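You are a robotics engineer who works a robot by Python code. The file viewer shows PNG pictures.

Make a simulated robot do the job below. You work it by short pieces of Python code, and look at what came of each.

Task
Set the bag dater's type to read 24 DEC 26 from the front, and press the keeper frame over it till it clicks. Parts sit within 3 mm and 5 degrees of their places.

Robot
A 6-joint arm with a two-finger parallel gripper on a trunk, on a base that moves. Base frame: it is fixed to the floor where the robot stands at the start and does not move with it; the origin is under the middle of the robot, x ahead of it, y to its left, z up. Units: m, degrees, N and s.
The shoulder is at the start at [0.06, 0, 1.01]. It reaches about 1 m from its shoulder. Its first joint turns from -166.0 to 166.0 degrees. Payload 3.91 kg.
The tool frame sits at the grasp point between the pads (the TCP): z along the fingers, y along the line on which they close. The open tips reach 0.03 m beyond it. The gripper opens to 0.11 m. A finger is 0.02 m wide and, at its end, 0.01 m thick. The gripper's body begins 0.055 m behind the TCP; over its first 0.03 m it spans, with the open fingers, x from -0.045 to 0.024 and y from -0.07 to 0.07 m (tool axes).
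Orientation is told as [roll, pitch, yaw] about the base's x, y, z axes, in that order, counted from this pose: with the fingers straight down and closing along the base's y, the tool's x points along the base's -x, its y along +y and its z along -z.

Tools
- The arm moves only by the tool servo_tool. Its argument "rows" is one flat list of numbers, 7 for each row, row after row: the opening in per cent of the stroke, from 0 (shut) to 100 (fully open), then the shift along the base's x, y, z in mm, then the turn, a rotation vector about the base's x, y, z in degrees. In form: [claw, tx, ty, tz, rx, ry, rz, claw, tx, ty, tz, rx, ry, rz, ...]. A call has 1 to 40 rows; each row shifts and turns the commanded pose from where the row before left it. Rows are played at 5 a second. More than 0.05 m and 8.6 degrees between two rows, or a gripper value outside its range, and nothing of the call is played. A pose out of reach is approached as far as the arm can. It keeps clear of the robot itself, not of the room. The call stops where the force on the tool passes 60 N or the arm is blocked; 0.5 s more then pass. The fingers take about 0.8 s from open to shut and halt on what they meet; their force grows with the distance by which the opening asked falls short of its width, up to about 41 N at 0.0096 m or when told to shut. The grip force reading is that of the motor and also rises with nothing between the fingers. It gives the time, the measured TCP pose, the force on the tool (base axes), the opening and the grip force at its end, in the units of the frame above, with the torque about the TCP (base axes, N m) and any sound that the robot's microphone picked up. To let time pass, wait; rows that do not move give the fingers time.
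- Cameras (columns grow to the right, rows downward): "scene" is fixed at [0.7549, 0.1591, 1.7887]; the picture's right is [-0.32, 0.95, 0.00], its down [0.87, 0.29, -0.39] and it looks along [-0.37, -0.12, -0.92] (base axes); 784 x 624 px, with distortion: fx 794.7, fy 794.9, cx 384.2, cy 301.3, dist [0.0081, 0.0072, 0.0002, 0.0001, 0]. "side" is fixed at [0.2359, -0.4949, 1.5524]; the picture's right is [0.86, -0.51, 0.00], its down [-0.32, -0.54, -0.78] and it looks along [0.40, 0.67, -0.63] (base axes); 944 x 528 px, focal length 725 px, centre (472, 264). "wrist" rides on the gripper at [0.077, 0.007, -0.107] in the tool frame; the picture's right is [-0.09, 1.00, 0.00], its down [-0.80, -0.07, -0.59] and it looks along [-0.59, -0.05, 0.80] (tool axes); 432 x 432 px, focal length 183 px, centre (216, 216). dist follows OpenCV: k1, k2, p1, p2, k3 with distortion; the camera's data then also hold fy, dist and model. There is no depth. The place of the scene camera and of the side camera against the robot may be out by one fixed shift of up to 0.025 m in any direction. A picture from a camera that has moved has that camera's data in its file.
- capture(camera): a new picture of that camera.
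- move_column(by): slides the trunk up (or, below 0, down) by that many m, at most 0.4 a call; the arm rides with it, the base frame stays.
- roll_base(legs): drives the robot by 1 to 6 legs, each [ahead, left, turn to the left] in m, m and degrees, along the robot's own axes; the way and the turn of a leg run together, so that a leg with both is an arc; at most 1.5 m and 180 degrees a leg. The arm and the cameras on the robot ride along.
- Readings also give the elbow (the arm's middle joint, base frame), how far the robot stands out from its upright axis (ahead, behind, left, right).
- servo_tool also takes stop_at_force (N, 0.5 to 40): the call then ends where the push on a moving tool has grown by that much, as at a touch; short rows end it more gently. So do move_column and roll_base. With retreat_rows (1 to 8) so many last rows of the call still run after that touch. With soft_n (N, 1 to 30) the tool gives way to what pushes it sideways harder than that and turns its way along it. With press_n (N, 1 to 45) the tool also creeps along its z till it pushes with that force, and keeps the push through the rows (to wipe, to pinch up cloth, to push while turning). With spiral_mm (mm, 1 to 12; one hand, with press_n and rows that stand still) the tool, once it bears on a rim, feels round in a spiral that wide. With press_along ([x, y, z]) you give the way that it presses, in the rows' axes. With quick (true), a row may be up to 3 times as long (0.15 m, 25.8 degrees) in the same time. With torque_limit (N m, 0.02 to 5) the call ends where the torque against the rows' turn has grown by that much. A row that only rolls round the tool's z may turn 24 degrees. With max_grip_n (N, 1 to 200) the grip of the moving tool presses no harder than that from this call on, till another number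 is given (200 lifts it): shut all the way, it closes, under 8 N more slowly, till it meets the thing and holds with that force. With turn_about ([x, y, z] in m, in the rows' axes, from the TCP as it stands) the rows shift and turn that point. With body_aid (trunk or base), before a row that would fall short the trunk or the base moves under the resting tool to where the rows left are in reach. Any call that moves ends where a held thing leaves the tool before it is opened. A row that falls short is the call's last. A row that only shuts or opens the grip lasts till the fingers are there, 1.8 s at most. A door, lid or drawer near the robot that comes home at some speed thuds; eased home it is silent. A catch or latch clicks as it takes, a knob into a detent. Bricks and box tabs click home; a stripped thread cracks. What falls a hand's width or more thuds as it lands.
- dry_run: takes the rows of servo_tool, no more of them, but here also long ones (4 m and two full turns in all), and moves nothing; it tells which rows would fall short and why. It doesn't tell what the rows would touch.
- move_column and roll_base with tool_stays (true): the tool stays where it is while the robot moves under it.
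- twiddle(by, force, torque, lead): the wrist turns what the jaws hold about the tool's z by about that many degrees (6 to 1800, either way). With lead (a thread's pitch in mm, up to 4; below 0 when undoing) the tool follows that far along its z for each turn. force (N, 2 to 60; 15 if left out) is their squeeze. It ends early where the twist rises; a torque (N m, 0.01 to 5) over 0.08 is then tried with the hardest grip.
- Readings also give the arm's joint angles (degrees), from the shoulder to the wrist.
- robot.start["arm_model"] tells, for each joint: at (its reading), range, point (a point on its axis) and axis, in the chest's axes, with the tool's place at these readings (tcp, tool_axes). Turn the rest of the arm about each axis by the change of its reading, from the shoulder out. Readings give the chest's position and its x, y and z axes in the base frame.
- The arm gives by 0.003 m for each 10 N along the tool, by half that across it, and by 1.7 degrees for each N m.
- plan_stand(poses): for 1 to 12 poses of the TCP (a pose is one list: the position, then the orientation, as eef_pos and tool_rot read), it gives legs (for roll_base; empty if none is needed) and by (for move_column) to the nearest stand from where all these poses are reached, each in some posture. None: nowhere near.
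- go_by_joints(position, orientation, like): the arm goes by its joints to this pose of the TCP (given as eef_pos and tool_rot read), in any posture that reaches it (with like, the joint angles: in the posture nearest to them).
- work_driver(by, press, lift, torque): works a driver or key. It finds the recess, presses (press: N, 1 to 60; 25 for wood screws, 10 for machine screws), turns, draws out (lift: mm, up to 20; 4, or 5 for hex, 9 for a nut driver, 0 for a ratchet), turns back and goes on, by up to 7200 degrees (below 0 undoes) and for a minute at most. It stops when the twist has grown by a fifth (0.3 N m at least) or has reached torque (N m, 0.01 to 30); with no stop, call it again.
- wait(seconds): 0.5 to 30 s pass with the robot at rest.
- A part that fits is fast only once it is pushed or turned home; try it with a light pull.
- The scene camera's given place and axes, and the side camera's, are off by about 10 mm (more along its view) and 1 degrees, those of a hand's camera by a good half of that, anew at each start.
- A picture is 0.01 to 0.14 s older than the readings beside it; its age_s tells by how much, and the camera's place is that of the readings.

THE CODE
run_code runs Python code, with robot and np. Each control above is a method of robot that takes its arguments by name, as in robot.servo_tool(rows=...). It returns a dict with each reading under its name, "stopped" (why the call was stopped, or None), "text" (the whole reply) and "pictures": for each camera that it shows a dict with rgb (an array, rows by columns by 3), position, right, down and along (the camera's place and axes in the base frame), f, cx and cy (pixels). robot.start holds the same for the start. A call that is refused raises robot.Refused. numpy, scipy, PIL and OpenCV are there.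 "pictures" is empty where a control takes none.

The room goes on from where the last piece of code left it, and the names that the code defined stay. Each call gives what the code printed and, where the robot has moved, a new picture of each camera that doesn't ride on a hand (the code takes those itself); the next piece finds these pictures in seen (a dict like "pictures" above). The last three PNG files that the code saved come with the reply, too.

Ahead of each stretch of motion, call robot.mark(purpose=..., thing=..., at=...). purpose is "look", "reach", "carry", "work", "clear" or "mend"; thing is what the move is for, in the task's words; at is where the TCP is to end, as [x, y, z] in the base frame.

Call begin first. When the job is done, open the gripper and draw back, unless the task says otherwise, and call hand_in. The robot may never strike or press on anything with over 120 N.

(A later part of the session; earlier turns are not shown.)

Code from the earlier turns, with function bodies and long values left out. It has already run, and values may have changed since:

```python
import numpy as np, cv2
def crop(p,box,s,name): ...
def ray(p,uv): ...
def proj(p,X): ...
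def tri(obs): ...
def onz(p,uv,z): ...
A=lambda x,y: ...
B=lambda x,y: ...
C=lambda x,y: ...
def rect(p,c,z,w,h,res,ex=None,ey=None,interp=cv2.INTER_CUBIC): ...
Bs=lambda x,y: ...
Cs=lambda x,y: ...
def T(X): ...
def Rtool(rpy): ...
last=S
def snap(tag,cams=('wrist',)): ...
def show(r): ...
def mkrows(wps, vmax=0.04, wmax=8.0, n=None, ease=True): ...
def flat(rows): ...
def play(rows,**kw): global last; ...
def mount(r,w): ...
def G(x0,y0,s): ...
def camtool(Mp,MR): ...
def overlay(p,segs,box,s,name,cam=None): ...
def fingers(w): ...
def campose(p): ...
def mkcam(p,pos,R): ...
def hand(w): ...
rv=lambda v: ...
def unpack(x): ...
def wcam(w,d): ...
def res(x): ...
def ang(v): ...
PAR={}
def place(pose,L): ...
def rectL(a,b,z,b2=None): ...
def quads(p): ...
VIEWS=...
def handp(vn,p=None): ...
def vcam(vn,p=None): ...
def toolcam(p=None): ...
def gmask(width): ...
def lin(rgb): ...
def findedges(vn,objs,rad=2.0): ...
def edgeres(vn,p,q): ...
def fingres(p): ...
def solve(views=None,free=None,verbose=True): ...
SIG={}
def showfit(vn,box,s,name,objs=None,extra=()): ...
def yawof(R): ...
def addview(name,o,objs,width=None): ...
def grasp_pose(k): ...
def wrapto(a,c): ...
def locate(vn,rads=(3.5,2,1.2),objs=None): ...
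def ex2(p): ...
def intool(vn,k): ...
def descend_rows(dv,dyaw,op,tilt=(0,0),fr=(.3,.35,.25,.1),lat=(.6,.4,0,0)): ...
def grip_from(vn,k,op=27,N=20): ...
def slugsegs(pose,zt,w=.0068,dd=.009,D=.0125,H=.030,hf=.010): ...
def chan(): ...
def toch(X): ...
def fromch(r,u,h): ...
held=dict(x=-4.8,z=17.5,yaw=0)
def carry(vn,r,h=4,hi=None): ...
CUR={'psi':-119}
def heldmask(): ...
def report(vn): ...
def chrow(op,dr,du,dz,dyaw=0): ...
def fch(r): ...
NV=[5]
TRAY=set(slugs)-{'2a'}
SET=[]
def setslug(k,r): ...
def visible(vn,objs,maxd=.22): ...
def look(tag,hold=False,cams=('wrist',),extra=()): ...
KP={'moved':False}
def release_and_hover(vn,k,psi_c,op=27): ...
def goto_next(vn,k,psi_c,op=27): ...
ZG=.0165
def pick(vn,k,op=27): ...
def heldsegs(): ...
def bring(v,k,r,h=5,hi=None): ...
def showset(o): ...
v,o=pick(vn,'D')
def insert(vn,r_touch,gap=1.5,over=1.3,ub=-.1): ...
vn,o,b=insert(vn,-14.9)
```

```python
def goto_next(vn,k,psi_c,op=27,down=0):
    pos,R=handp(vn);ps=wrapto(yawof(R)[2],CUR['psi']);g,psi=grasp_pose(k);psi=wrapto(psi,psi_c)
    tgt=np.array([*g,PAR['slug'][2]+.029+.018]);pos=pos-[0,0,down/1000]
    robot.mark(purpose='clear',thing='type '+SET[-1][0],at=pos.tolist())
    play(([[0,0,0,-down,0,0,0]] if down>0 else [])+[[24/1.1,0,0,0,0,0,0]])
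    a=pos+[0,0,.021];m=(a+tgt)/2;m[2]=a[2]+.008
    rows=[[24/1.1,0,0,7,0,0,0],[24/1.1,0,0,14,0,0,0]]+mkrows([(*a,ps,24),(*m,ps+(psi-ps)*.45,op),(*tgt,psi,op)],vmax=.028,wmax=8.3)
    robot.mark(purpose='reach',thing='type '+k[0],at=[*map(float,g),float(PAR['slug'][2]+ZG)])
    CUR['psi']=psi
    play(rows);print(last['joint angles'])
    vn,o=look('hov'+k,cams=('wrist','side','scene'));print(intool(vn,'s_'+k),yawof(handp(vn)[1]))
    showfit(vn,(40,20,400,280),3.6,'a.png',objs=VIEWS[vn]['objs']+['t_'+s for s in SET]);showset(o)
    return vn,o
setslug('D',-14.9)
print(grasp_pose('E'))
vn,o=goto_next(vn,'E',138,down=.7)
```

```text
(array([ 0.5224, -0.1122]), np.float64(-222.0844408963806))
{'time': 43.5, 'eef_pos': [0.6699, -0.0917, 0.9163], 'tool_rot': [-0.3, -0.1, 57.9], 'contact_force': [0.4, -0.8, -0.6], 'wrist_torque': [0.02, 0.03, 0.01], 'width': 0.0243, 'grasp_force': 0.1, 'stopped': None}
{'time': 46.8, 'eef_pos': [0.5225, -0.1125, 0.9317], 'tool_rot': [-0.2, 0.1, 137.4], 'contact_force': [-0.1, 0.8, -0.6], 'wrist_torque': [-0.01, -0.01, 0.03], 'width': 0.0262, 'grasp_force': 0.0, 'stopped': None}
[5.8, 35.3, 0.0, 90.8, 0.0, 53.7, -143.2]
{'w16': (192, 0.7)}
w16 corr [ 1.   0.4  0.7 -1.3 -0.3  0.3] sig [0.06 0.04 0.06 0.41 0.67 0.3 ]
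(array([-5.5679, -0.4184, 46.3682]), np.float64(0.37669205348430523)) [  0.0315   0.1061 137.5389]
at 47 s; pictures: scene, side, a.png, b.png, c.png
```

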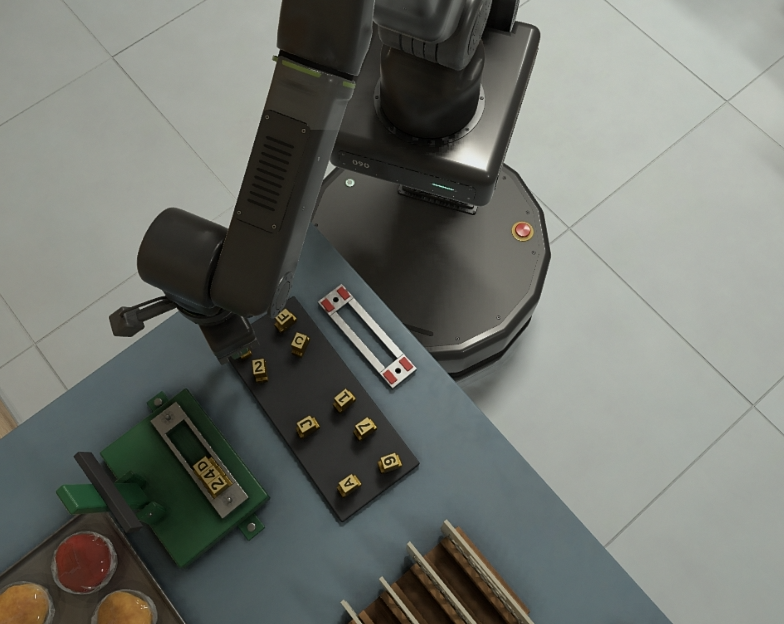

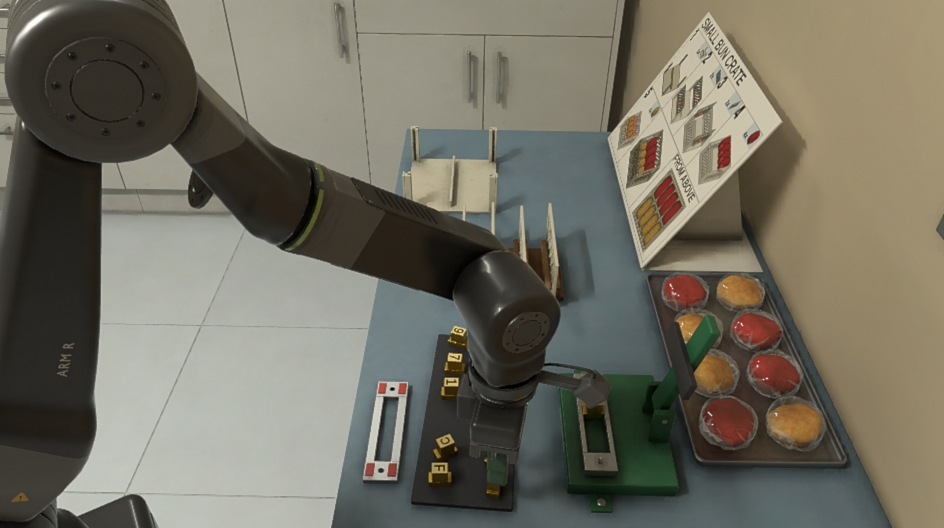

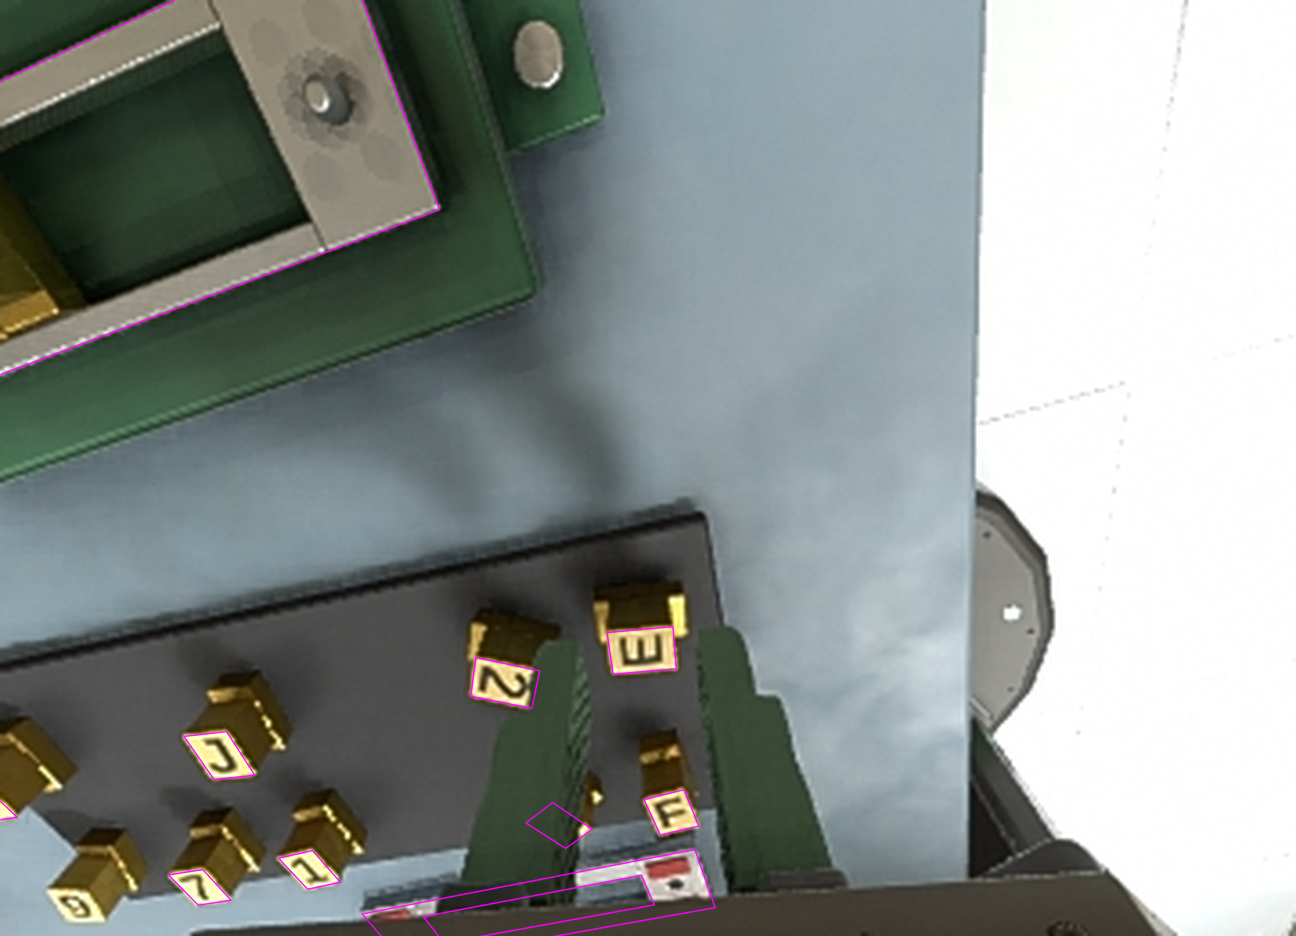

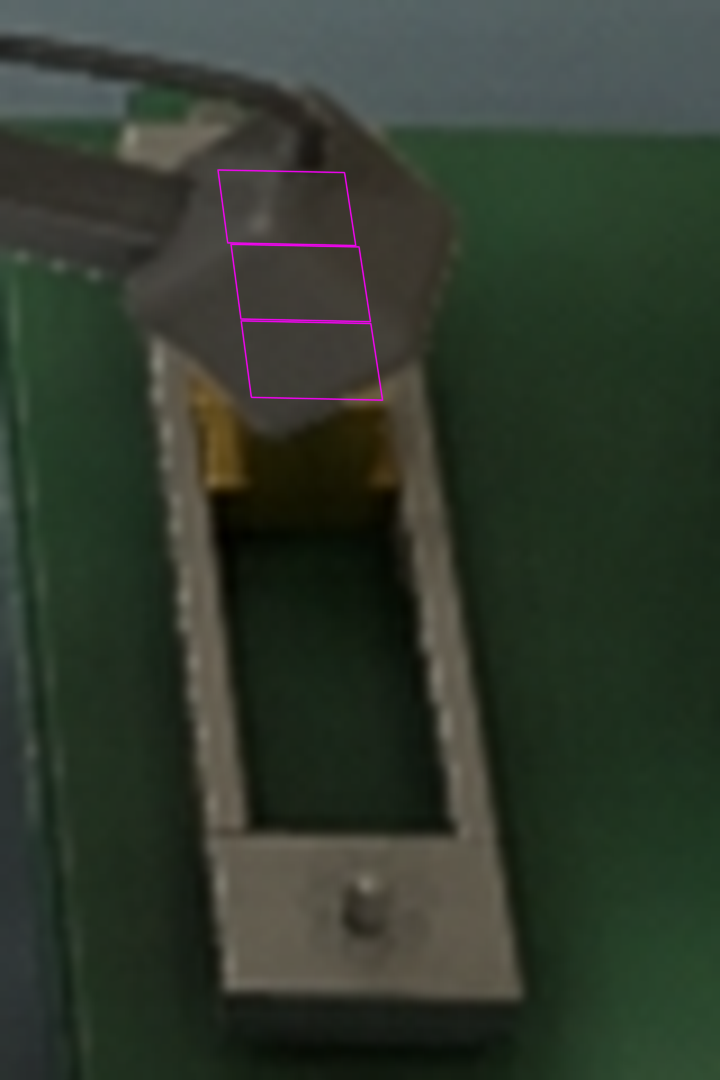

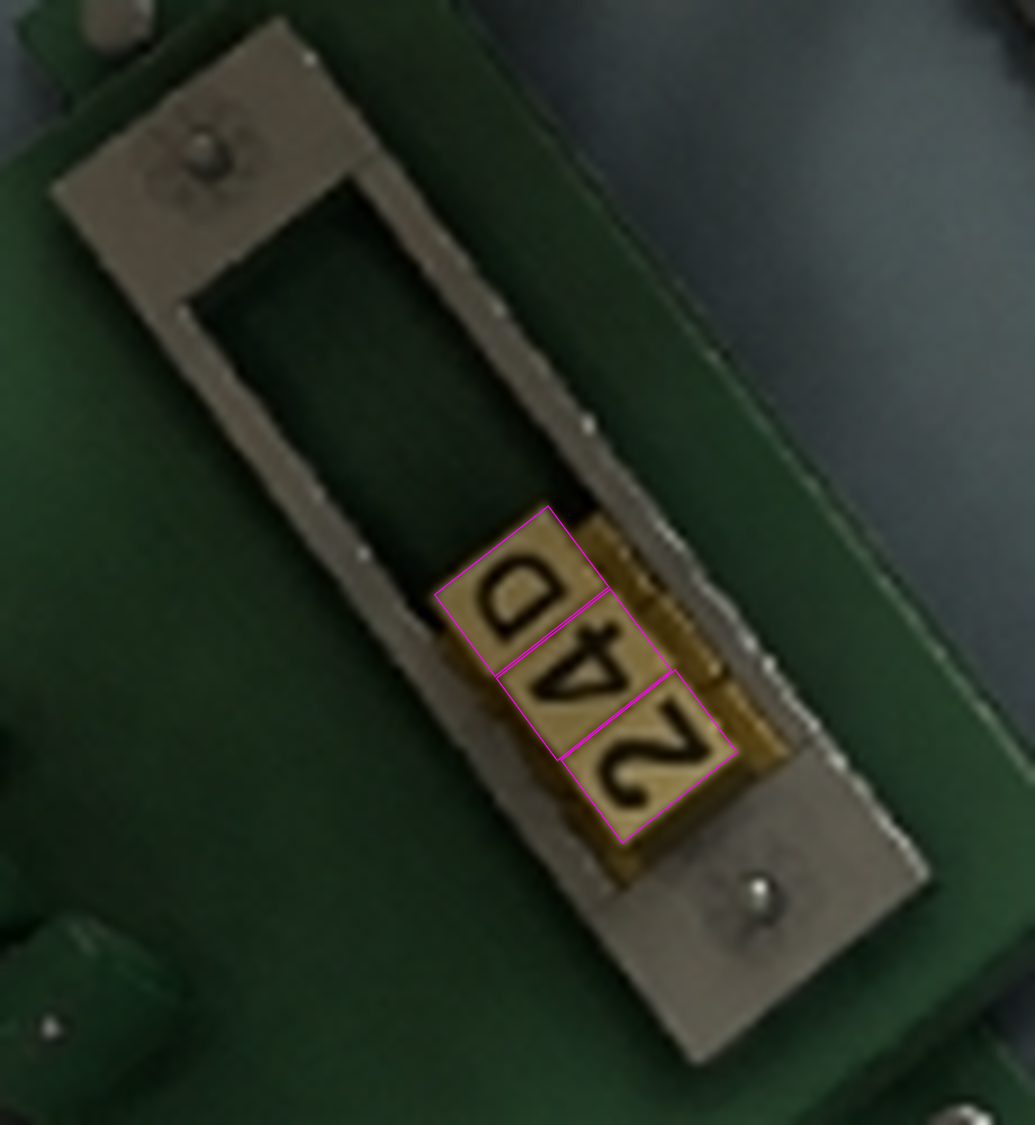

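```python
v,o=pick(vn,'E')
vn,o=bring(v,'E',-1.2+3.2)
```

```text
delta [ -0.3651   0.9076 -29.8786] 0.37669205348430523 [  0.0315   0.1061 137.5389]
{'time': 48.7, 'eef_pos': [0.5218, -0.1119, 0.9019], 'tool_rot': [-0.1, 0.0, 137.9], 'contact_force': [-0.7, -0.3, -0.6], 'wrist_torque': [0.0, 0.0, 0.0], 'width': 0.0174, 'grasp_force': 19.2, 'stopped': None}
{'w17': (75, 0.63)}
w17 corr [ 1.   0.7  0.3 -1.1  0.4  1.3] sig [0.06 0.07 0.08 0.8  1.11 0.55]
in hand [-4.7622  0.5242 16.5282] -0.0591394226197508 [ -0.158    0.0279 137.9747]
{'time': 52.0, 'eef_pos': [0.6607, -0.1076, 0.9279], 'tool_rot': [-0.4, -0.3, 58.1], 'contact_force': [-0.4, 0.4, -0.8], 'wrist_torque': [-0.01, 0.02, 0.0], 'width': 0.0174, 'grasp_force': 19.1, 'stopped': None}
[4.0, 49.5, 0.0, 64.5, 0.0, 65.6, -62.0]
{'w18': (157, 0.48)}
w18 corr [ 0.2  0.2  0.3  2.7 -1.3 -2.2] sig [0.07 0.05 0.12 0.47 0.93 0.37]
top [ 2.1982 -0.998  30.2064] bottom [ 2.0399 -0.8702  4.2072] rot [-0.2821 -0.3484 57.981 ] dyaw 0.0488424175582054
at 52 s; pictures: scene, side, a.png, b.png
```

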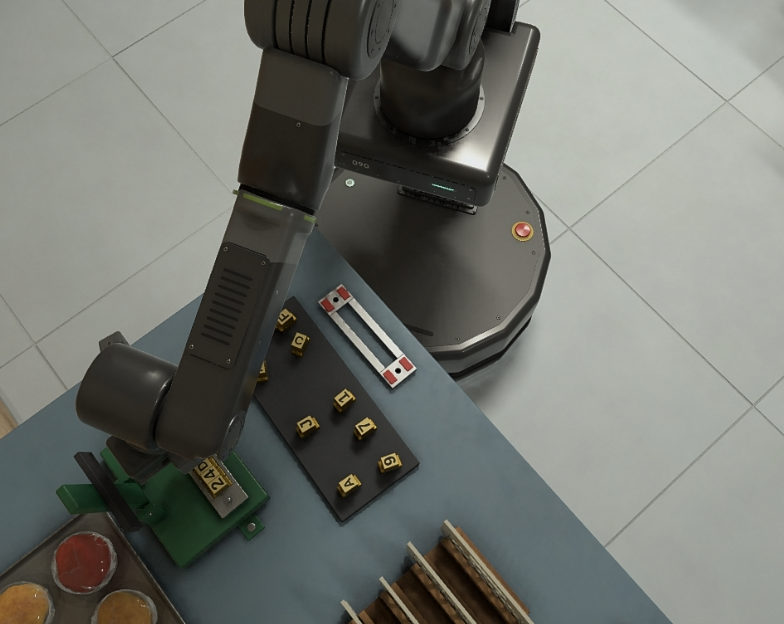

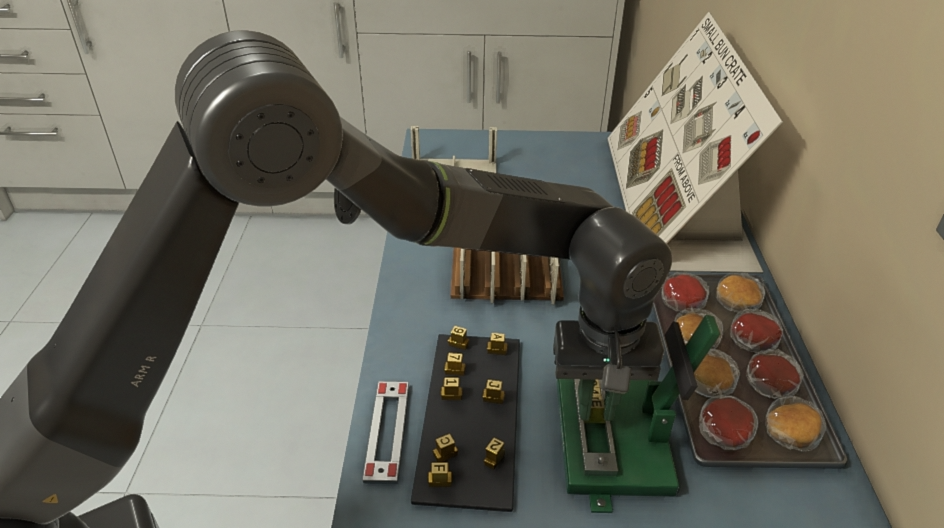

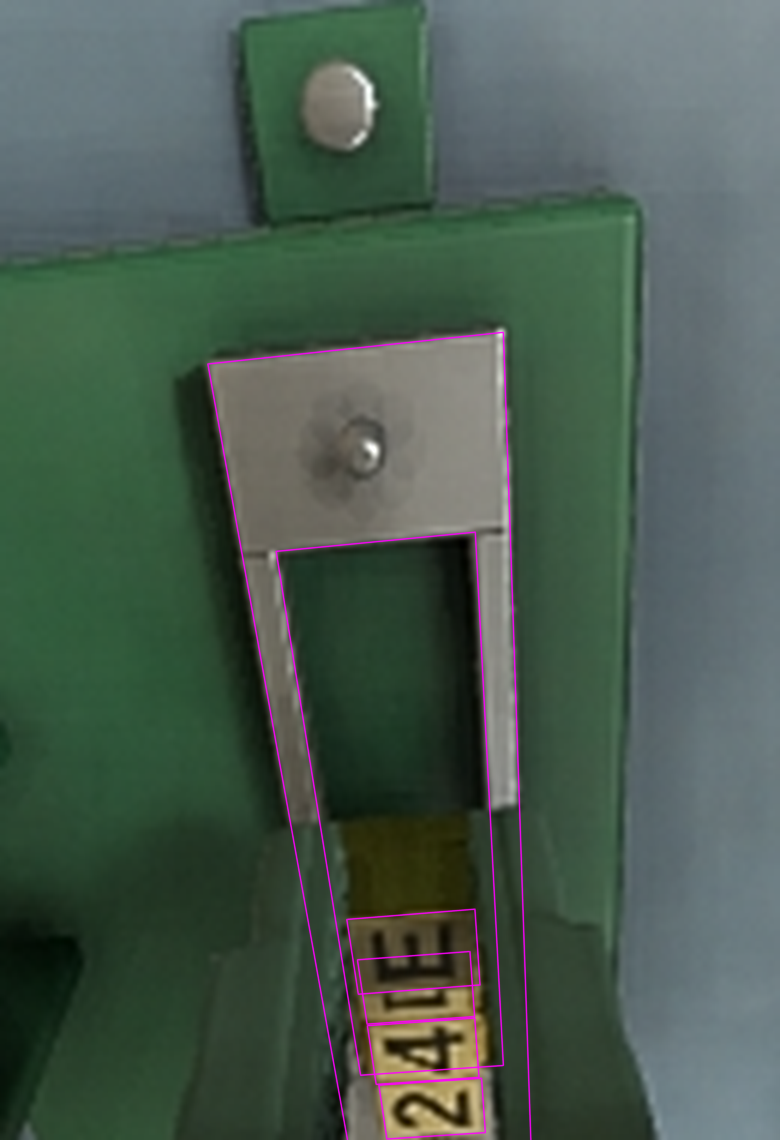

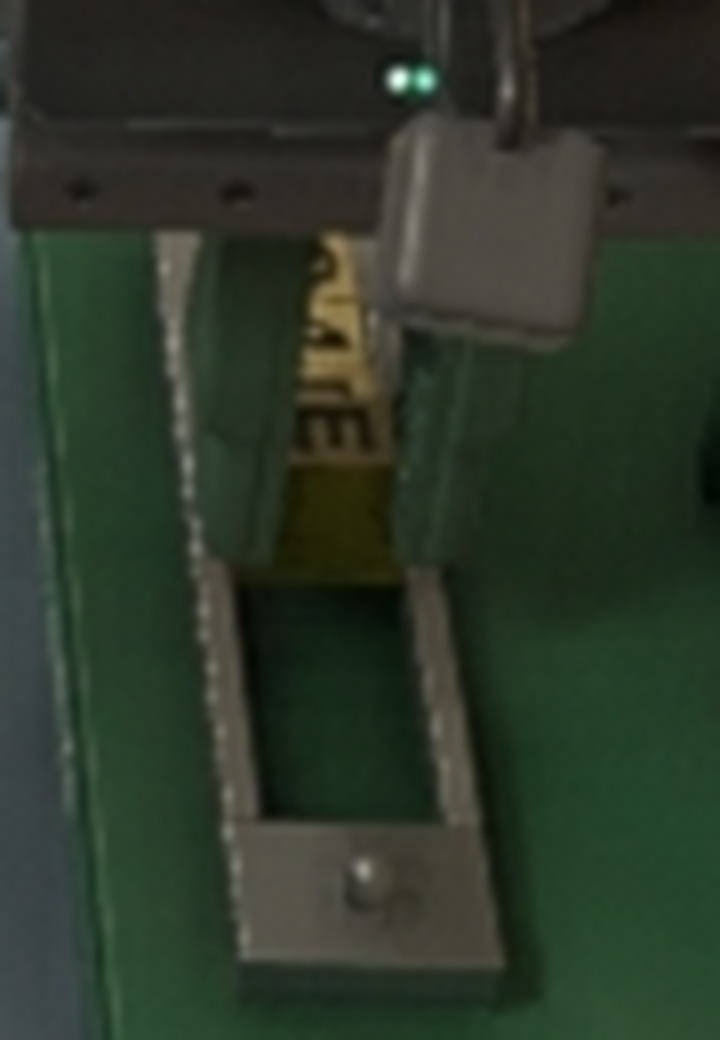

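```python
vn,o,b=insert(vn,-1.3,gap=1.5,over=.5,ub=-.3)
```

```text
top [ 2.1982 -0.998  30.2064] bottom [ 2.0399 -0.8702  4.2072] rot [-0.2821 -0.3484 57.981 ] dyaw 0.0488424175582054
{'time': 53.4, 'eef_pos': [0.6609, -0.1047, 0.9235], 'tool_rot': [-0.4, -0.2, 58.1], 'contact_force': [0.9, -0.1, -0.9], 'wrist_torque': [-0.01, 0.0, 0.01], 'width': 0.0174, 'grasp_force': 18.5, 'stopped': "stopped in row 4: the force on the tool changed by as much as was asked; the commanded pose now lies on the row's line, as far along as the tool got"}
F [-0.4  0.8 -0.9]
{'w19': (137, 0.53)}
w19 corr [-0.8  0.4 -0.3  1.3 -0.  -1.3] sig [0.07 0.05 0.12 0.53 0.99 0.4 ]
top [ 0.1968 -0.6882 25.6111] bottom [ 0.0357 -0.5185 -0.3879] rot [-0.3747 -0.3542 58.0632] dyaw 0.13104216013596215
at 53 s; pictures: scene, side, a.png, b.png
```

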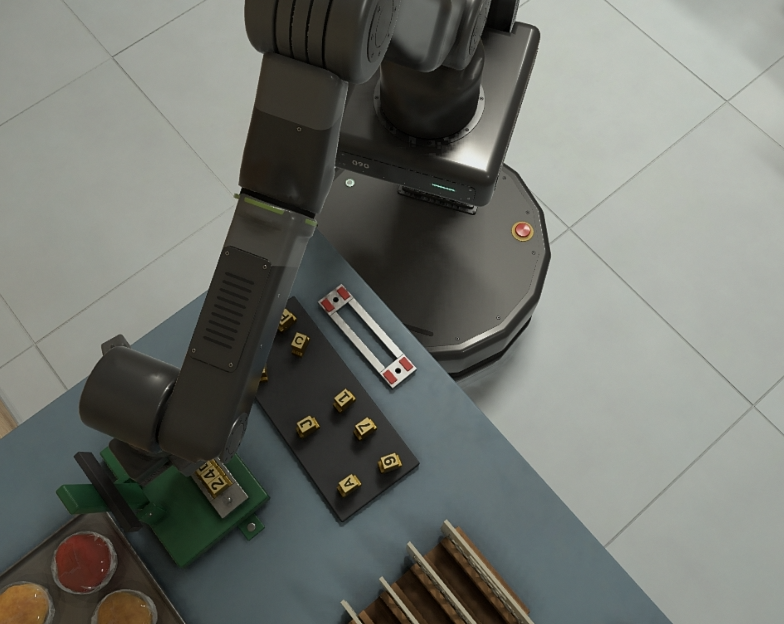

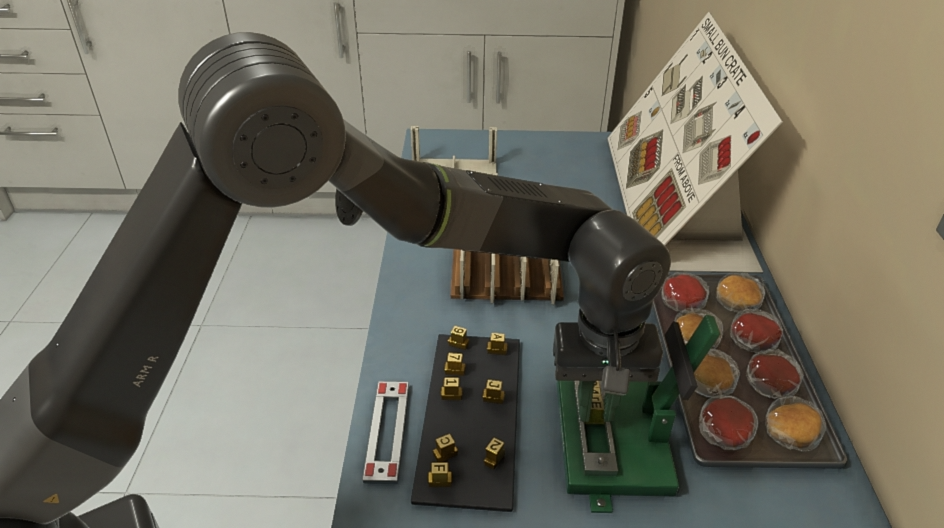

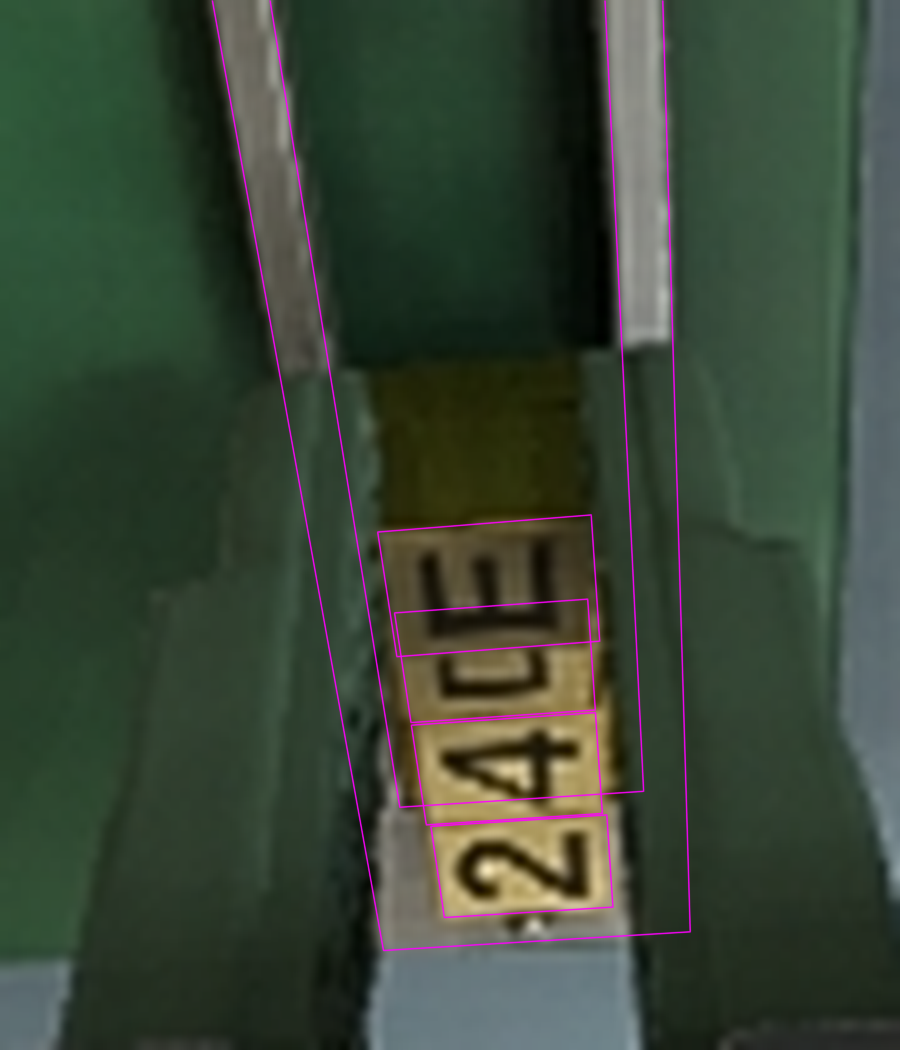

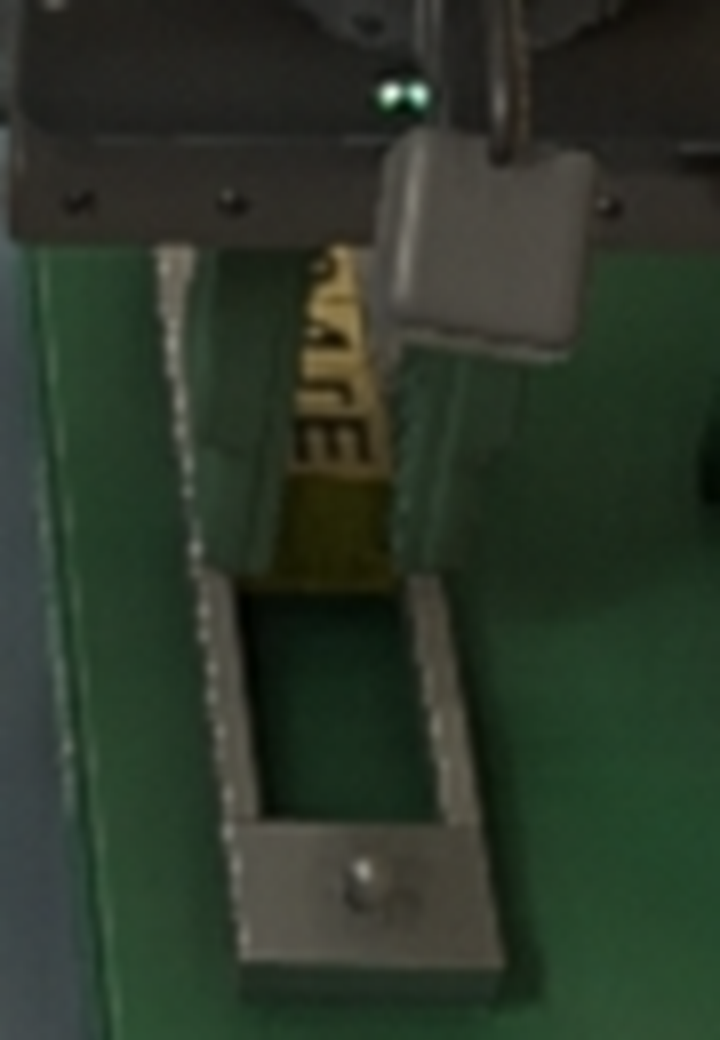

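```python
robot.mark(purpose='mend',thing='type E',at=fromch(-1-held['x'],0,17.4+held['z']).tolist())
r=play([chrow(0,0,.75,.2),chrow(0,0,0,-1),chrow(0,0,0,-2),chrow(0,0,0,-2.5),chrow(0,-.4,0,-2.2),chrow(0,-.6,0,0),chrow(0,-.4,0,0)],stop_at_force=2.5);print(fch(r))
def checkset():
    v,o=look('set'+held['k'],hold=True,cams=('wrist','side'));b,dy=report(v)
    pos,R=handp(v)
    showfit(v,(170,160,260,275),10,'a.png',objs=['cho','chi']+['t_'+s for s in SET],extra=[pos+s@R.T for s in heldsegs()])
    crop(o['side'],(555,350,645,480),8,'b.png')
    return v,o,b
vn,o,b=checkset()
```

```text
{'time': 55.1, 'eef_pos': [0.6627, -0.1051, 0.9166], 'tool_rot': [0.1, 0.3, 58.2], 'contact_force': [-2.1, -2.2, -0.7], 'wrist_torque': [-0.09, 0.05, 0.0], 'width': 0.0174, 'grasp_force': 18.5, 'stopped': None}
[ 3.  -0.6 -0.7]
{'w20': (133, 0.4)}
w20 corr [ 0.3  0.2 -1.1  1.9 -1.8 -1.9] sig [0.06 0.05 0.12 0.5  0.99 0.39]
top [-0.7071  0.135  18.9595] bottom [-0.651   0.1317 -7.0404] rot [ 0.0075  0.1237 58.0276] dyaw 0.09546878097870604
at 55 s; pictures: scene, side, a.png, b.png
```

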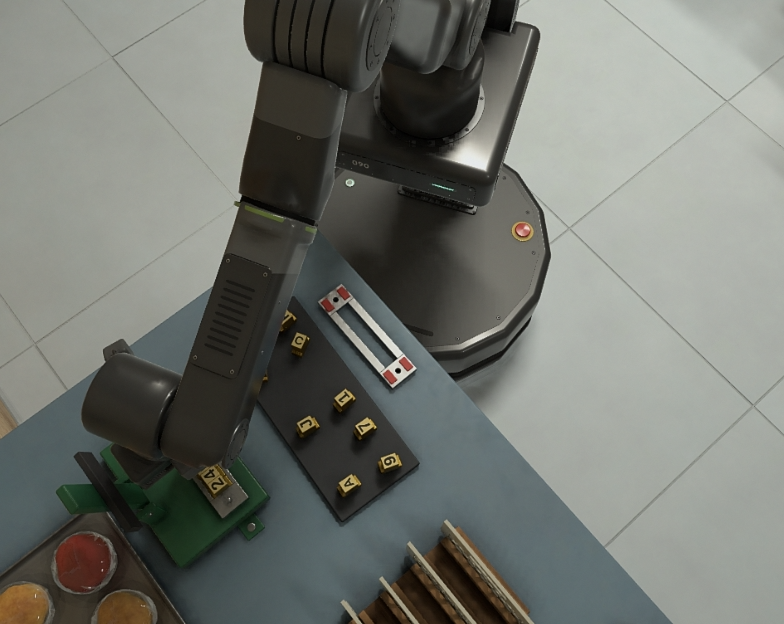

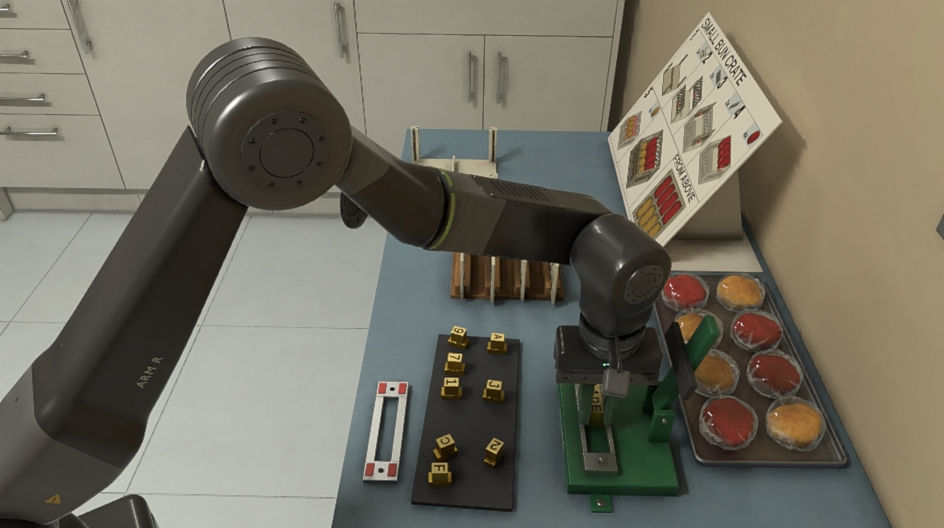

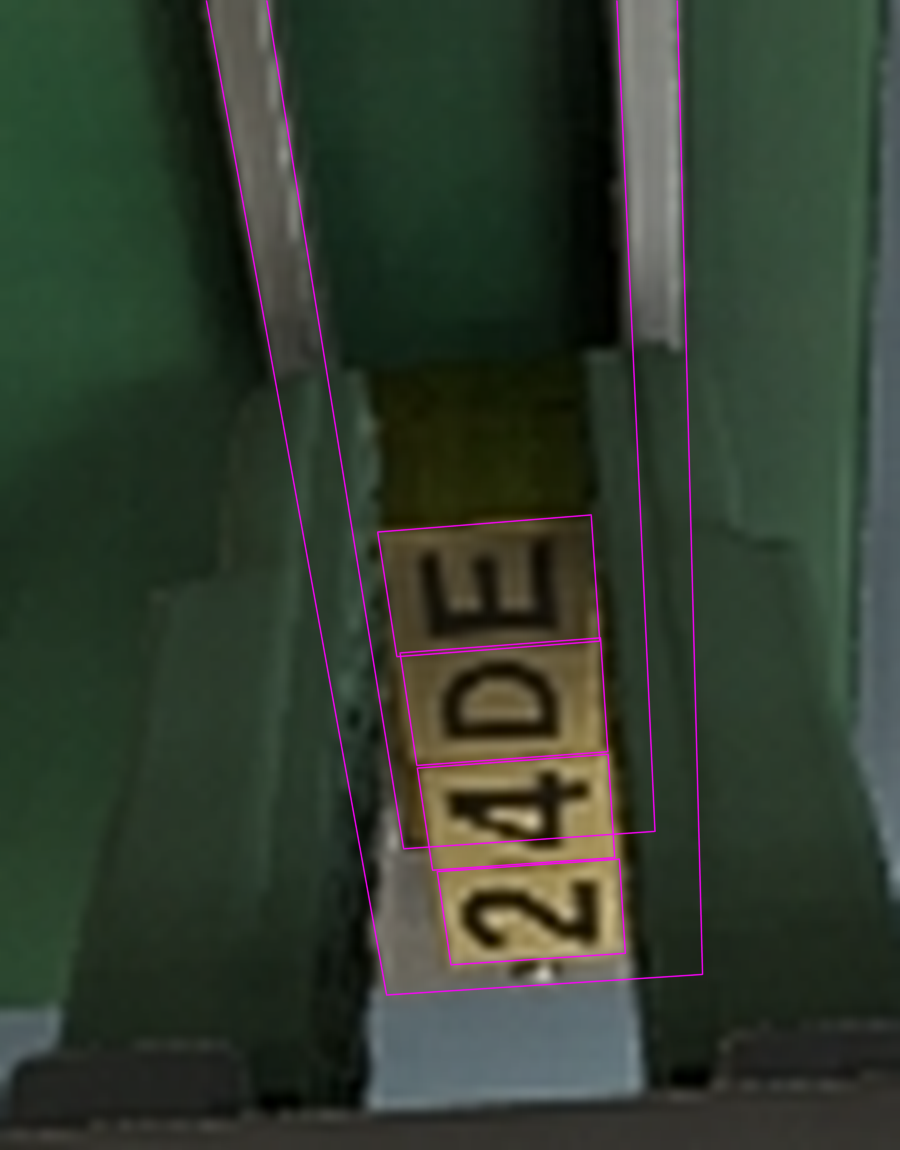

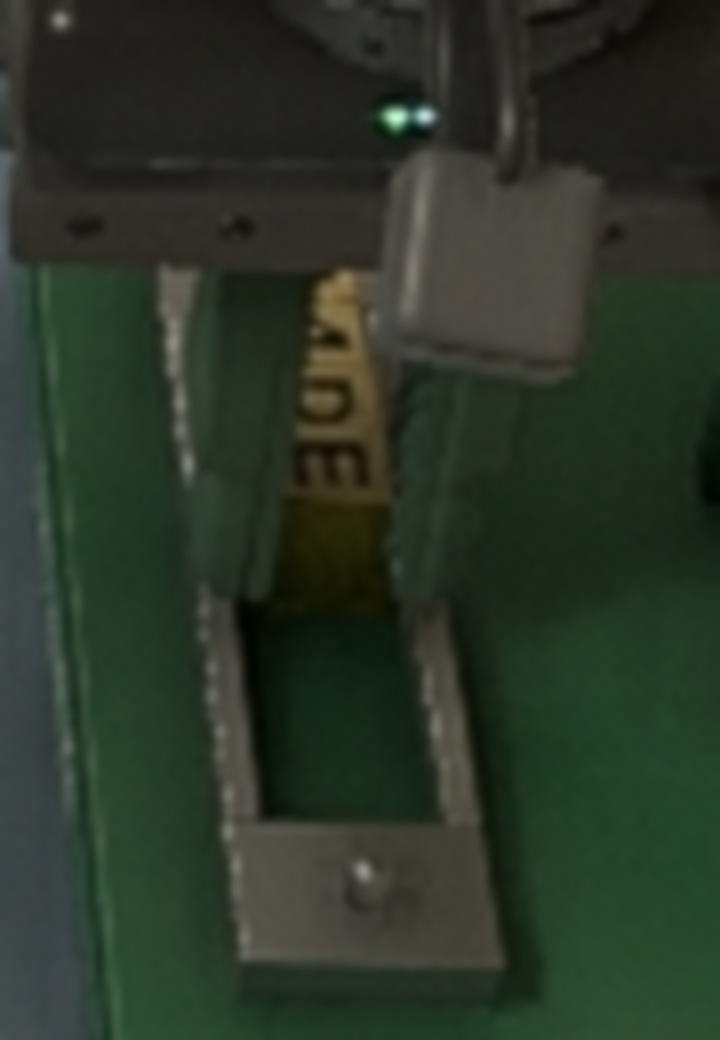

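```python
setslug('E',-.9)
vn,o=goto_next(vn,'C',-93,down=1.2)
```

```text
{'time': 55.8, 'eef_pos': [0.6639, -0.1049, 0.9166], 'tool_rot': [-0.3, 0.0, 58.1], 'contact_force': [-0.2, 0.0, 1.0], 'wrist_torque': [-0.03, 0.02, 0.0], 'width': 0.0243, 'grasp_force': 0.0, 'stopped': None}
{'time': 61.4, 'eef_pos': [0.495, -0.0352, 0.9313], 'tool_rot': [-0.3, -0.1, -93.3], 'contact_force': [-0.4, -0.3, -0.6], 'wrist_torque': [0.0, 0.01, 0.04], 'width': 0.0264, 'grasp_force': 0.0, 'stopped': None}
[-3.9, 31.6, 0.0, 97.3, 0.0, 51.3, 97.2]
{'w21': (297, 0.55)}
w21 corr [ 1.6 -1.1 -0.6  1.5 -1.7  1.7] sig [0.04 0.05 0.05 0.65 0.52 0.32]
(array([-5.2477, -2.0158, 46.9615]), np.float64(-0.11609101207605477)) [ -0.1847   0.0604 -93.1529]
at 61 s; pictures: scene, side, a.png, b.png, c.png
```

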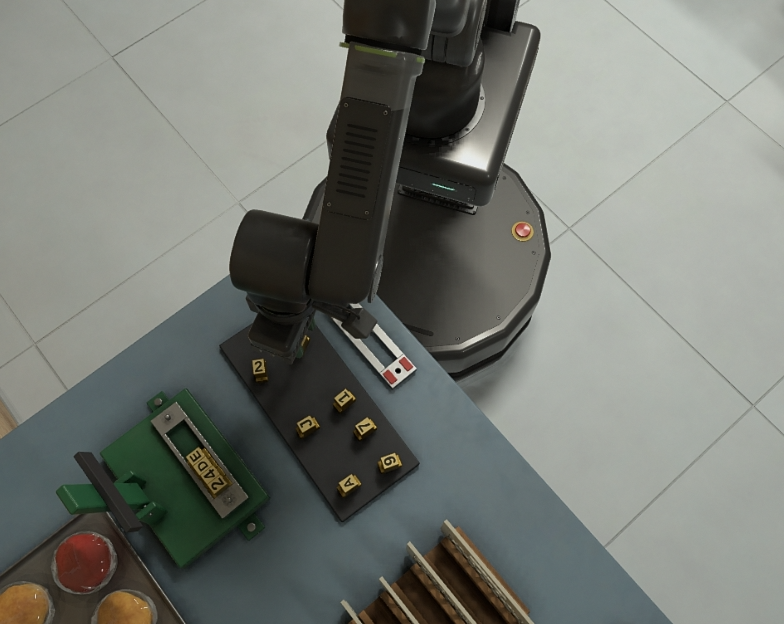

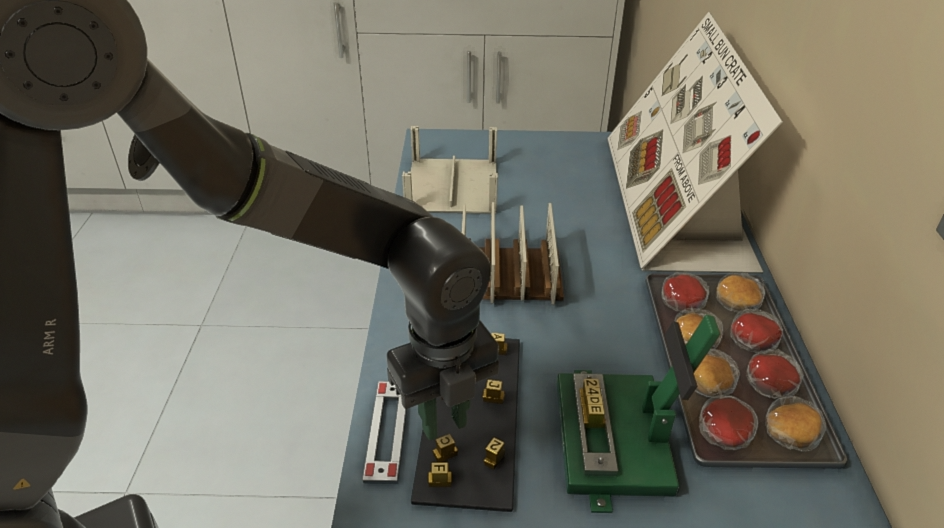

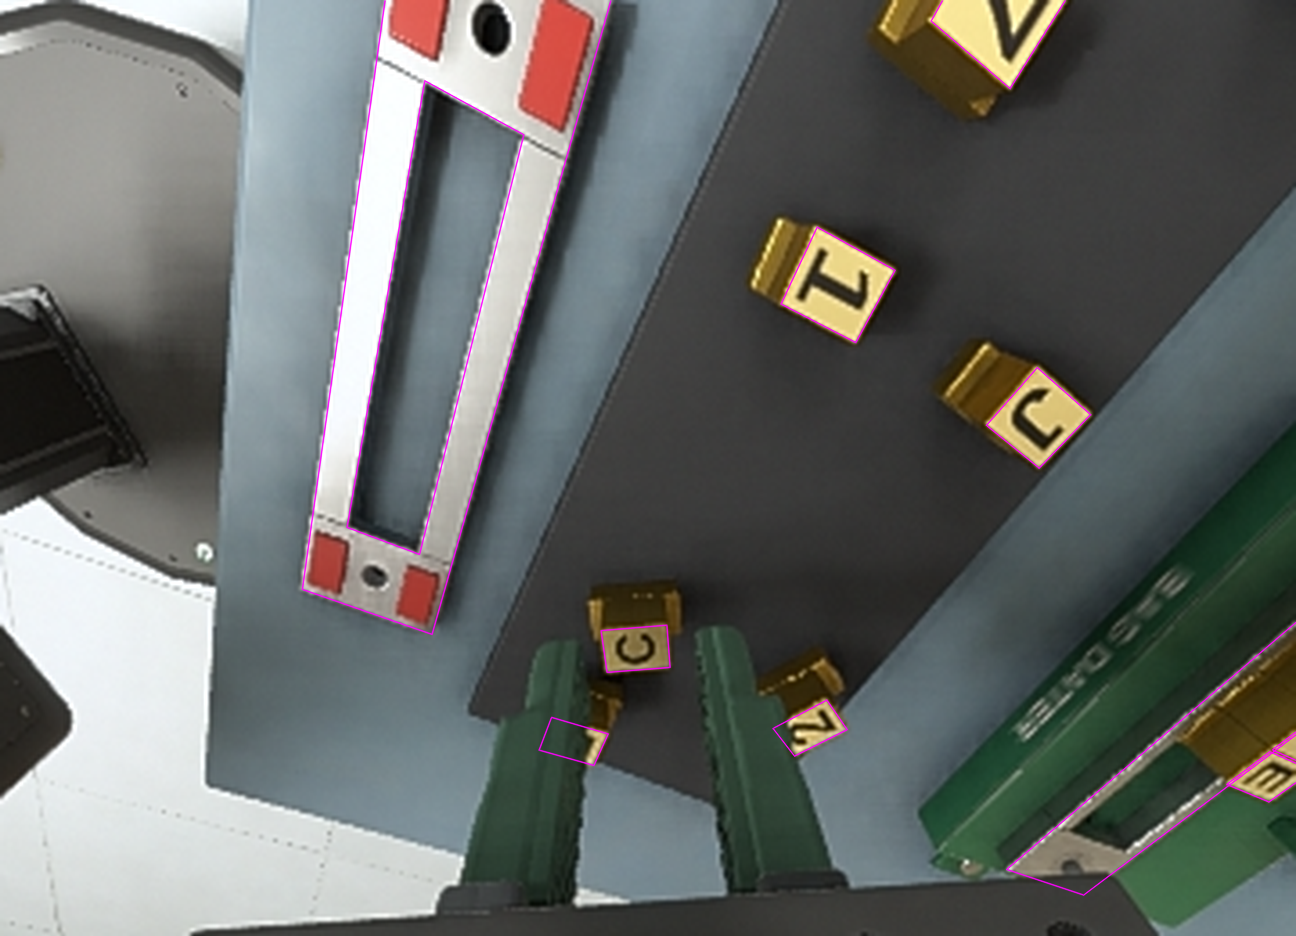

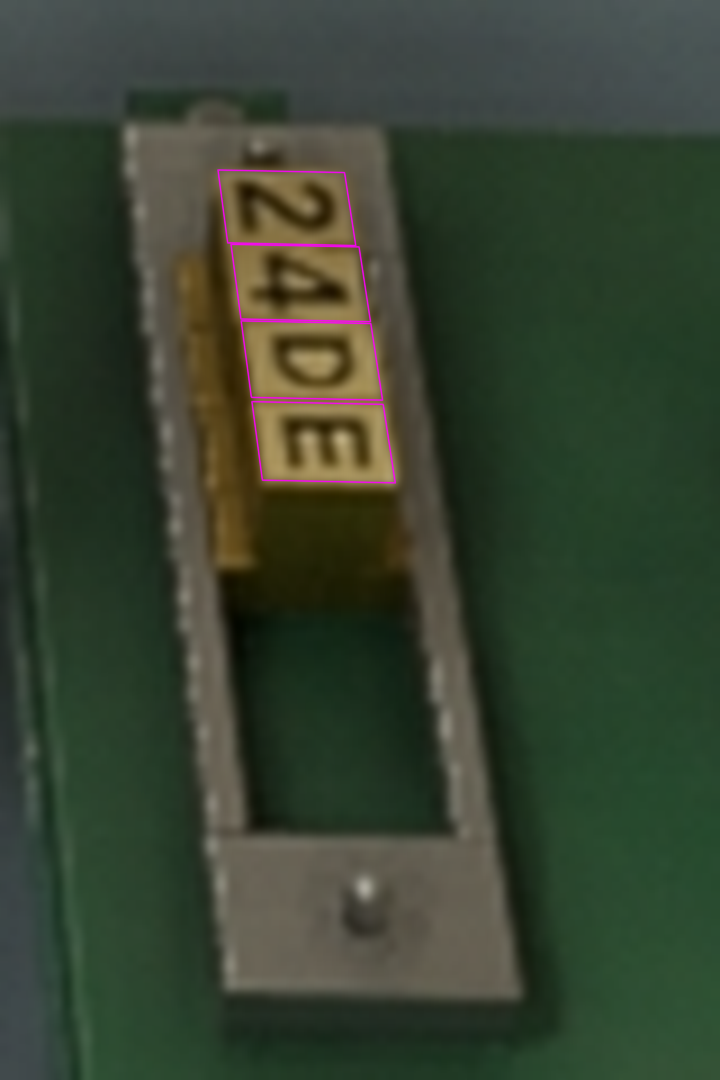

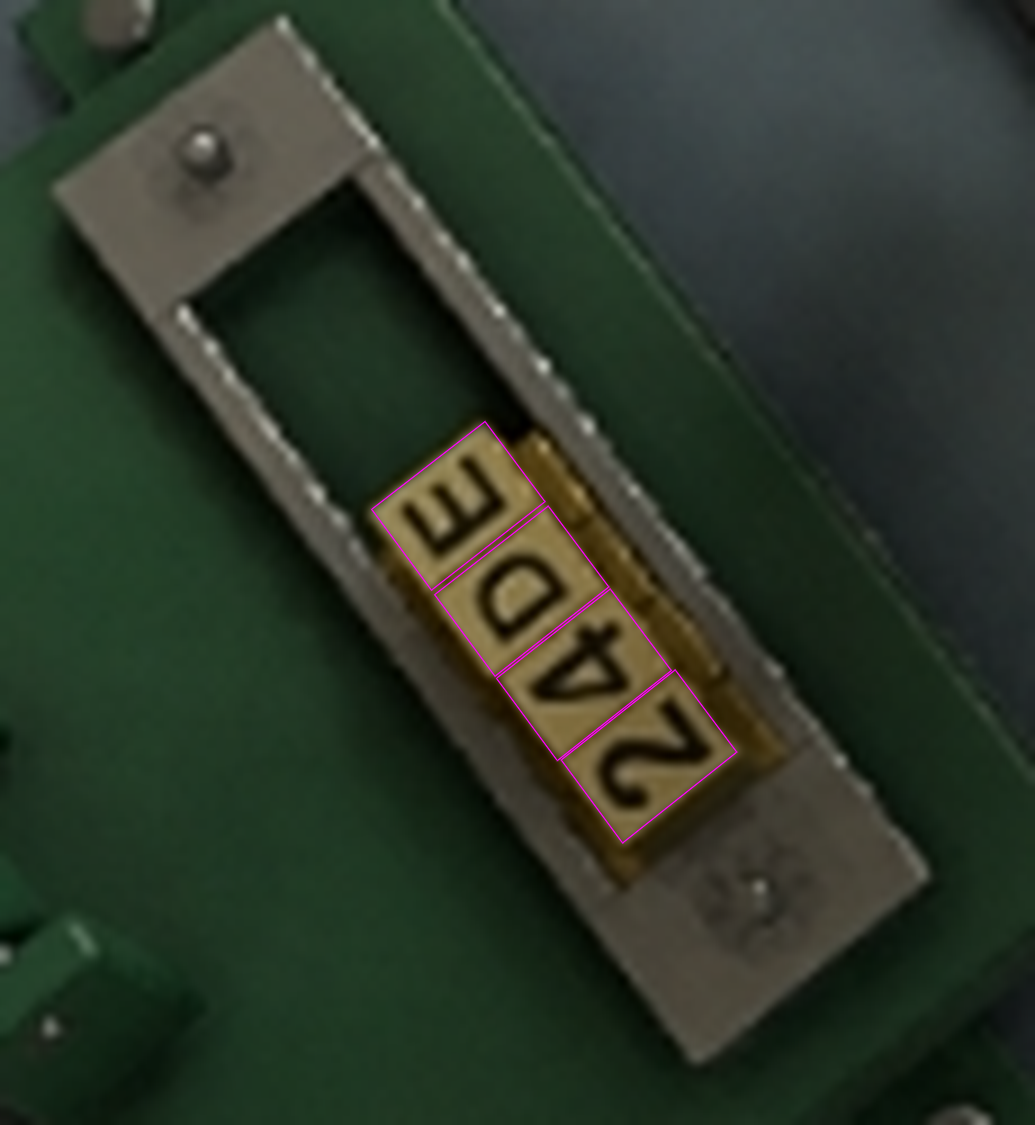

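```python
def setmask(vn):
    m=np.zeros((432,432),np.uint8);c=vcam(vn)
    for s in SET:
        X=np.r_[place(PAR['t_'+s],rectL(.008,.010,PAR['zset'][0])),place(PAR['t_'+s],rectL(.008,.0145,PAR['chd'][4])),place(PAR['t_'+s],rectL(.008,.0135,PAR['chd'][4]-.009))]
        if ((X-c['position'])@c['along']).min()>.02:
            cv2.fillConvexPoly(m,cv2.convexHull(np.round(proj(c,X)).astype(np.int32)),1)
    return cv2.dilate(m,np.ones((3,3),np.uint8))
def look(tag,hold=False,cams=('wrist',),extra=()):
    o=snap(tag,cams);vn='w%d'%NV[0];NV[0]+=1;addview(vn,o,[])
    objs=['s_'+k for k in sorted(TRAY)]+['cho','chi']+list(extra)
    if not KP['moved']: objs+=['kpo','kpi']
    c=vcam(vn);q=quads(PAR)
    objs=[k for k in visible(vn,objs) if ((q[k]-c['position'])@c['along']).min()>.02]
    VIEWS[vn]['objs']=objs
    VIEWS[vn]['mask']=setmask(vn)|(heldmask() if hold else 0)
    locate(vn);print(vn,'corr',(PAR['v_'+vn]*1000).round(1),'sig',(SIG['v_'+vn]*1000).round(2));return vn,o
v,o=pick(vn,'C')
vn,o=bring(v,'C',13.0+3.2)
```

```text
delta [ -2.1875  -0.4786 -30.4603] -0.11609101207605477 [ -0.1847   0.0604 -93.1529]
{'time': 63.6, 'eef_pos': [0.4941, -0.0353, 0.9021], 'tool_rot': [-0.4, -0.1, -93.3], 'contact_force': [0.3, 0.6, 1.6], 'wrist_torque': [0.0, -0.03, 0.01], 'width': 0.0173, 'grasp_force': 20.4, 'stopped': None}
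{'w22': (232, 0.52)}
w22 corr [ 1.5 -0.9  0.5  0.6 -1.   0.5] sig [0.03 0.03 0.04 0.58 0.46 0.3 ]
in hand [-4.8337 -0.8859 17.0265] -0.05603087402835172 [ -0.2818   0.025  -93.2129]
{'time': 69.3, 'eef_pos': [0.6505, -0.1203, 0.9298], 'tool_rot': [-0.1, -0.3, 57.6], 'contact_force': [-0.1, 0.0, -1.1], 'wrist_torque': [0.04, 0.02, 0.01], 'width': 0.017, 'grasp_force': 19.1, 'stopped': None}
[5.3, 48.6, 0.0, 66.0, 0.1, 64.9, -62.9]
{'w23': (149, 0.55)}
w23 corr [ 0.3 -0.2 -0.5  1.9  3.2 -0.3] sig [0.08 0.06 0.13 0.55 1.09 0.41]
top [17.5819 -2.452  30.1462] bottom [17.4609 -2.4033  4.1465] rot [-0.1061 -0.2669 57.6773] dyaw -0.2548350962144923
at 69 s; pictures: scene, side, a.png, b.png
```

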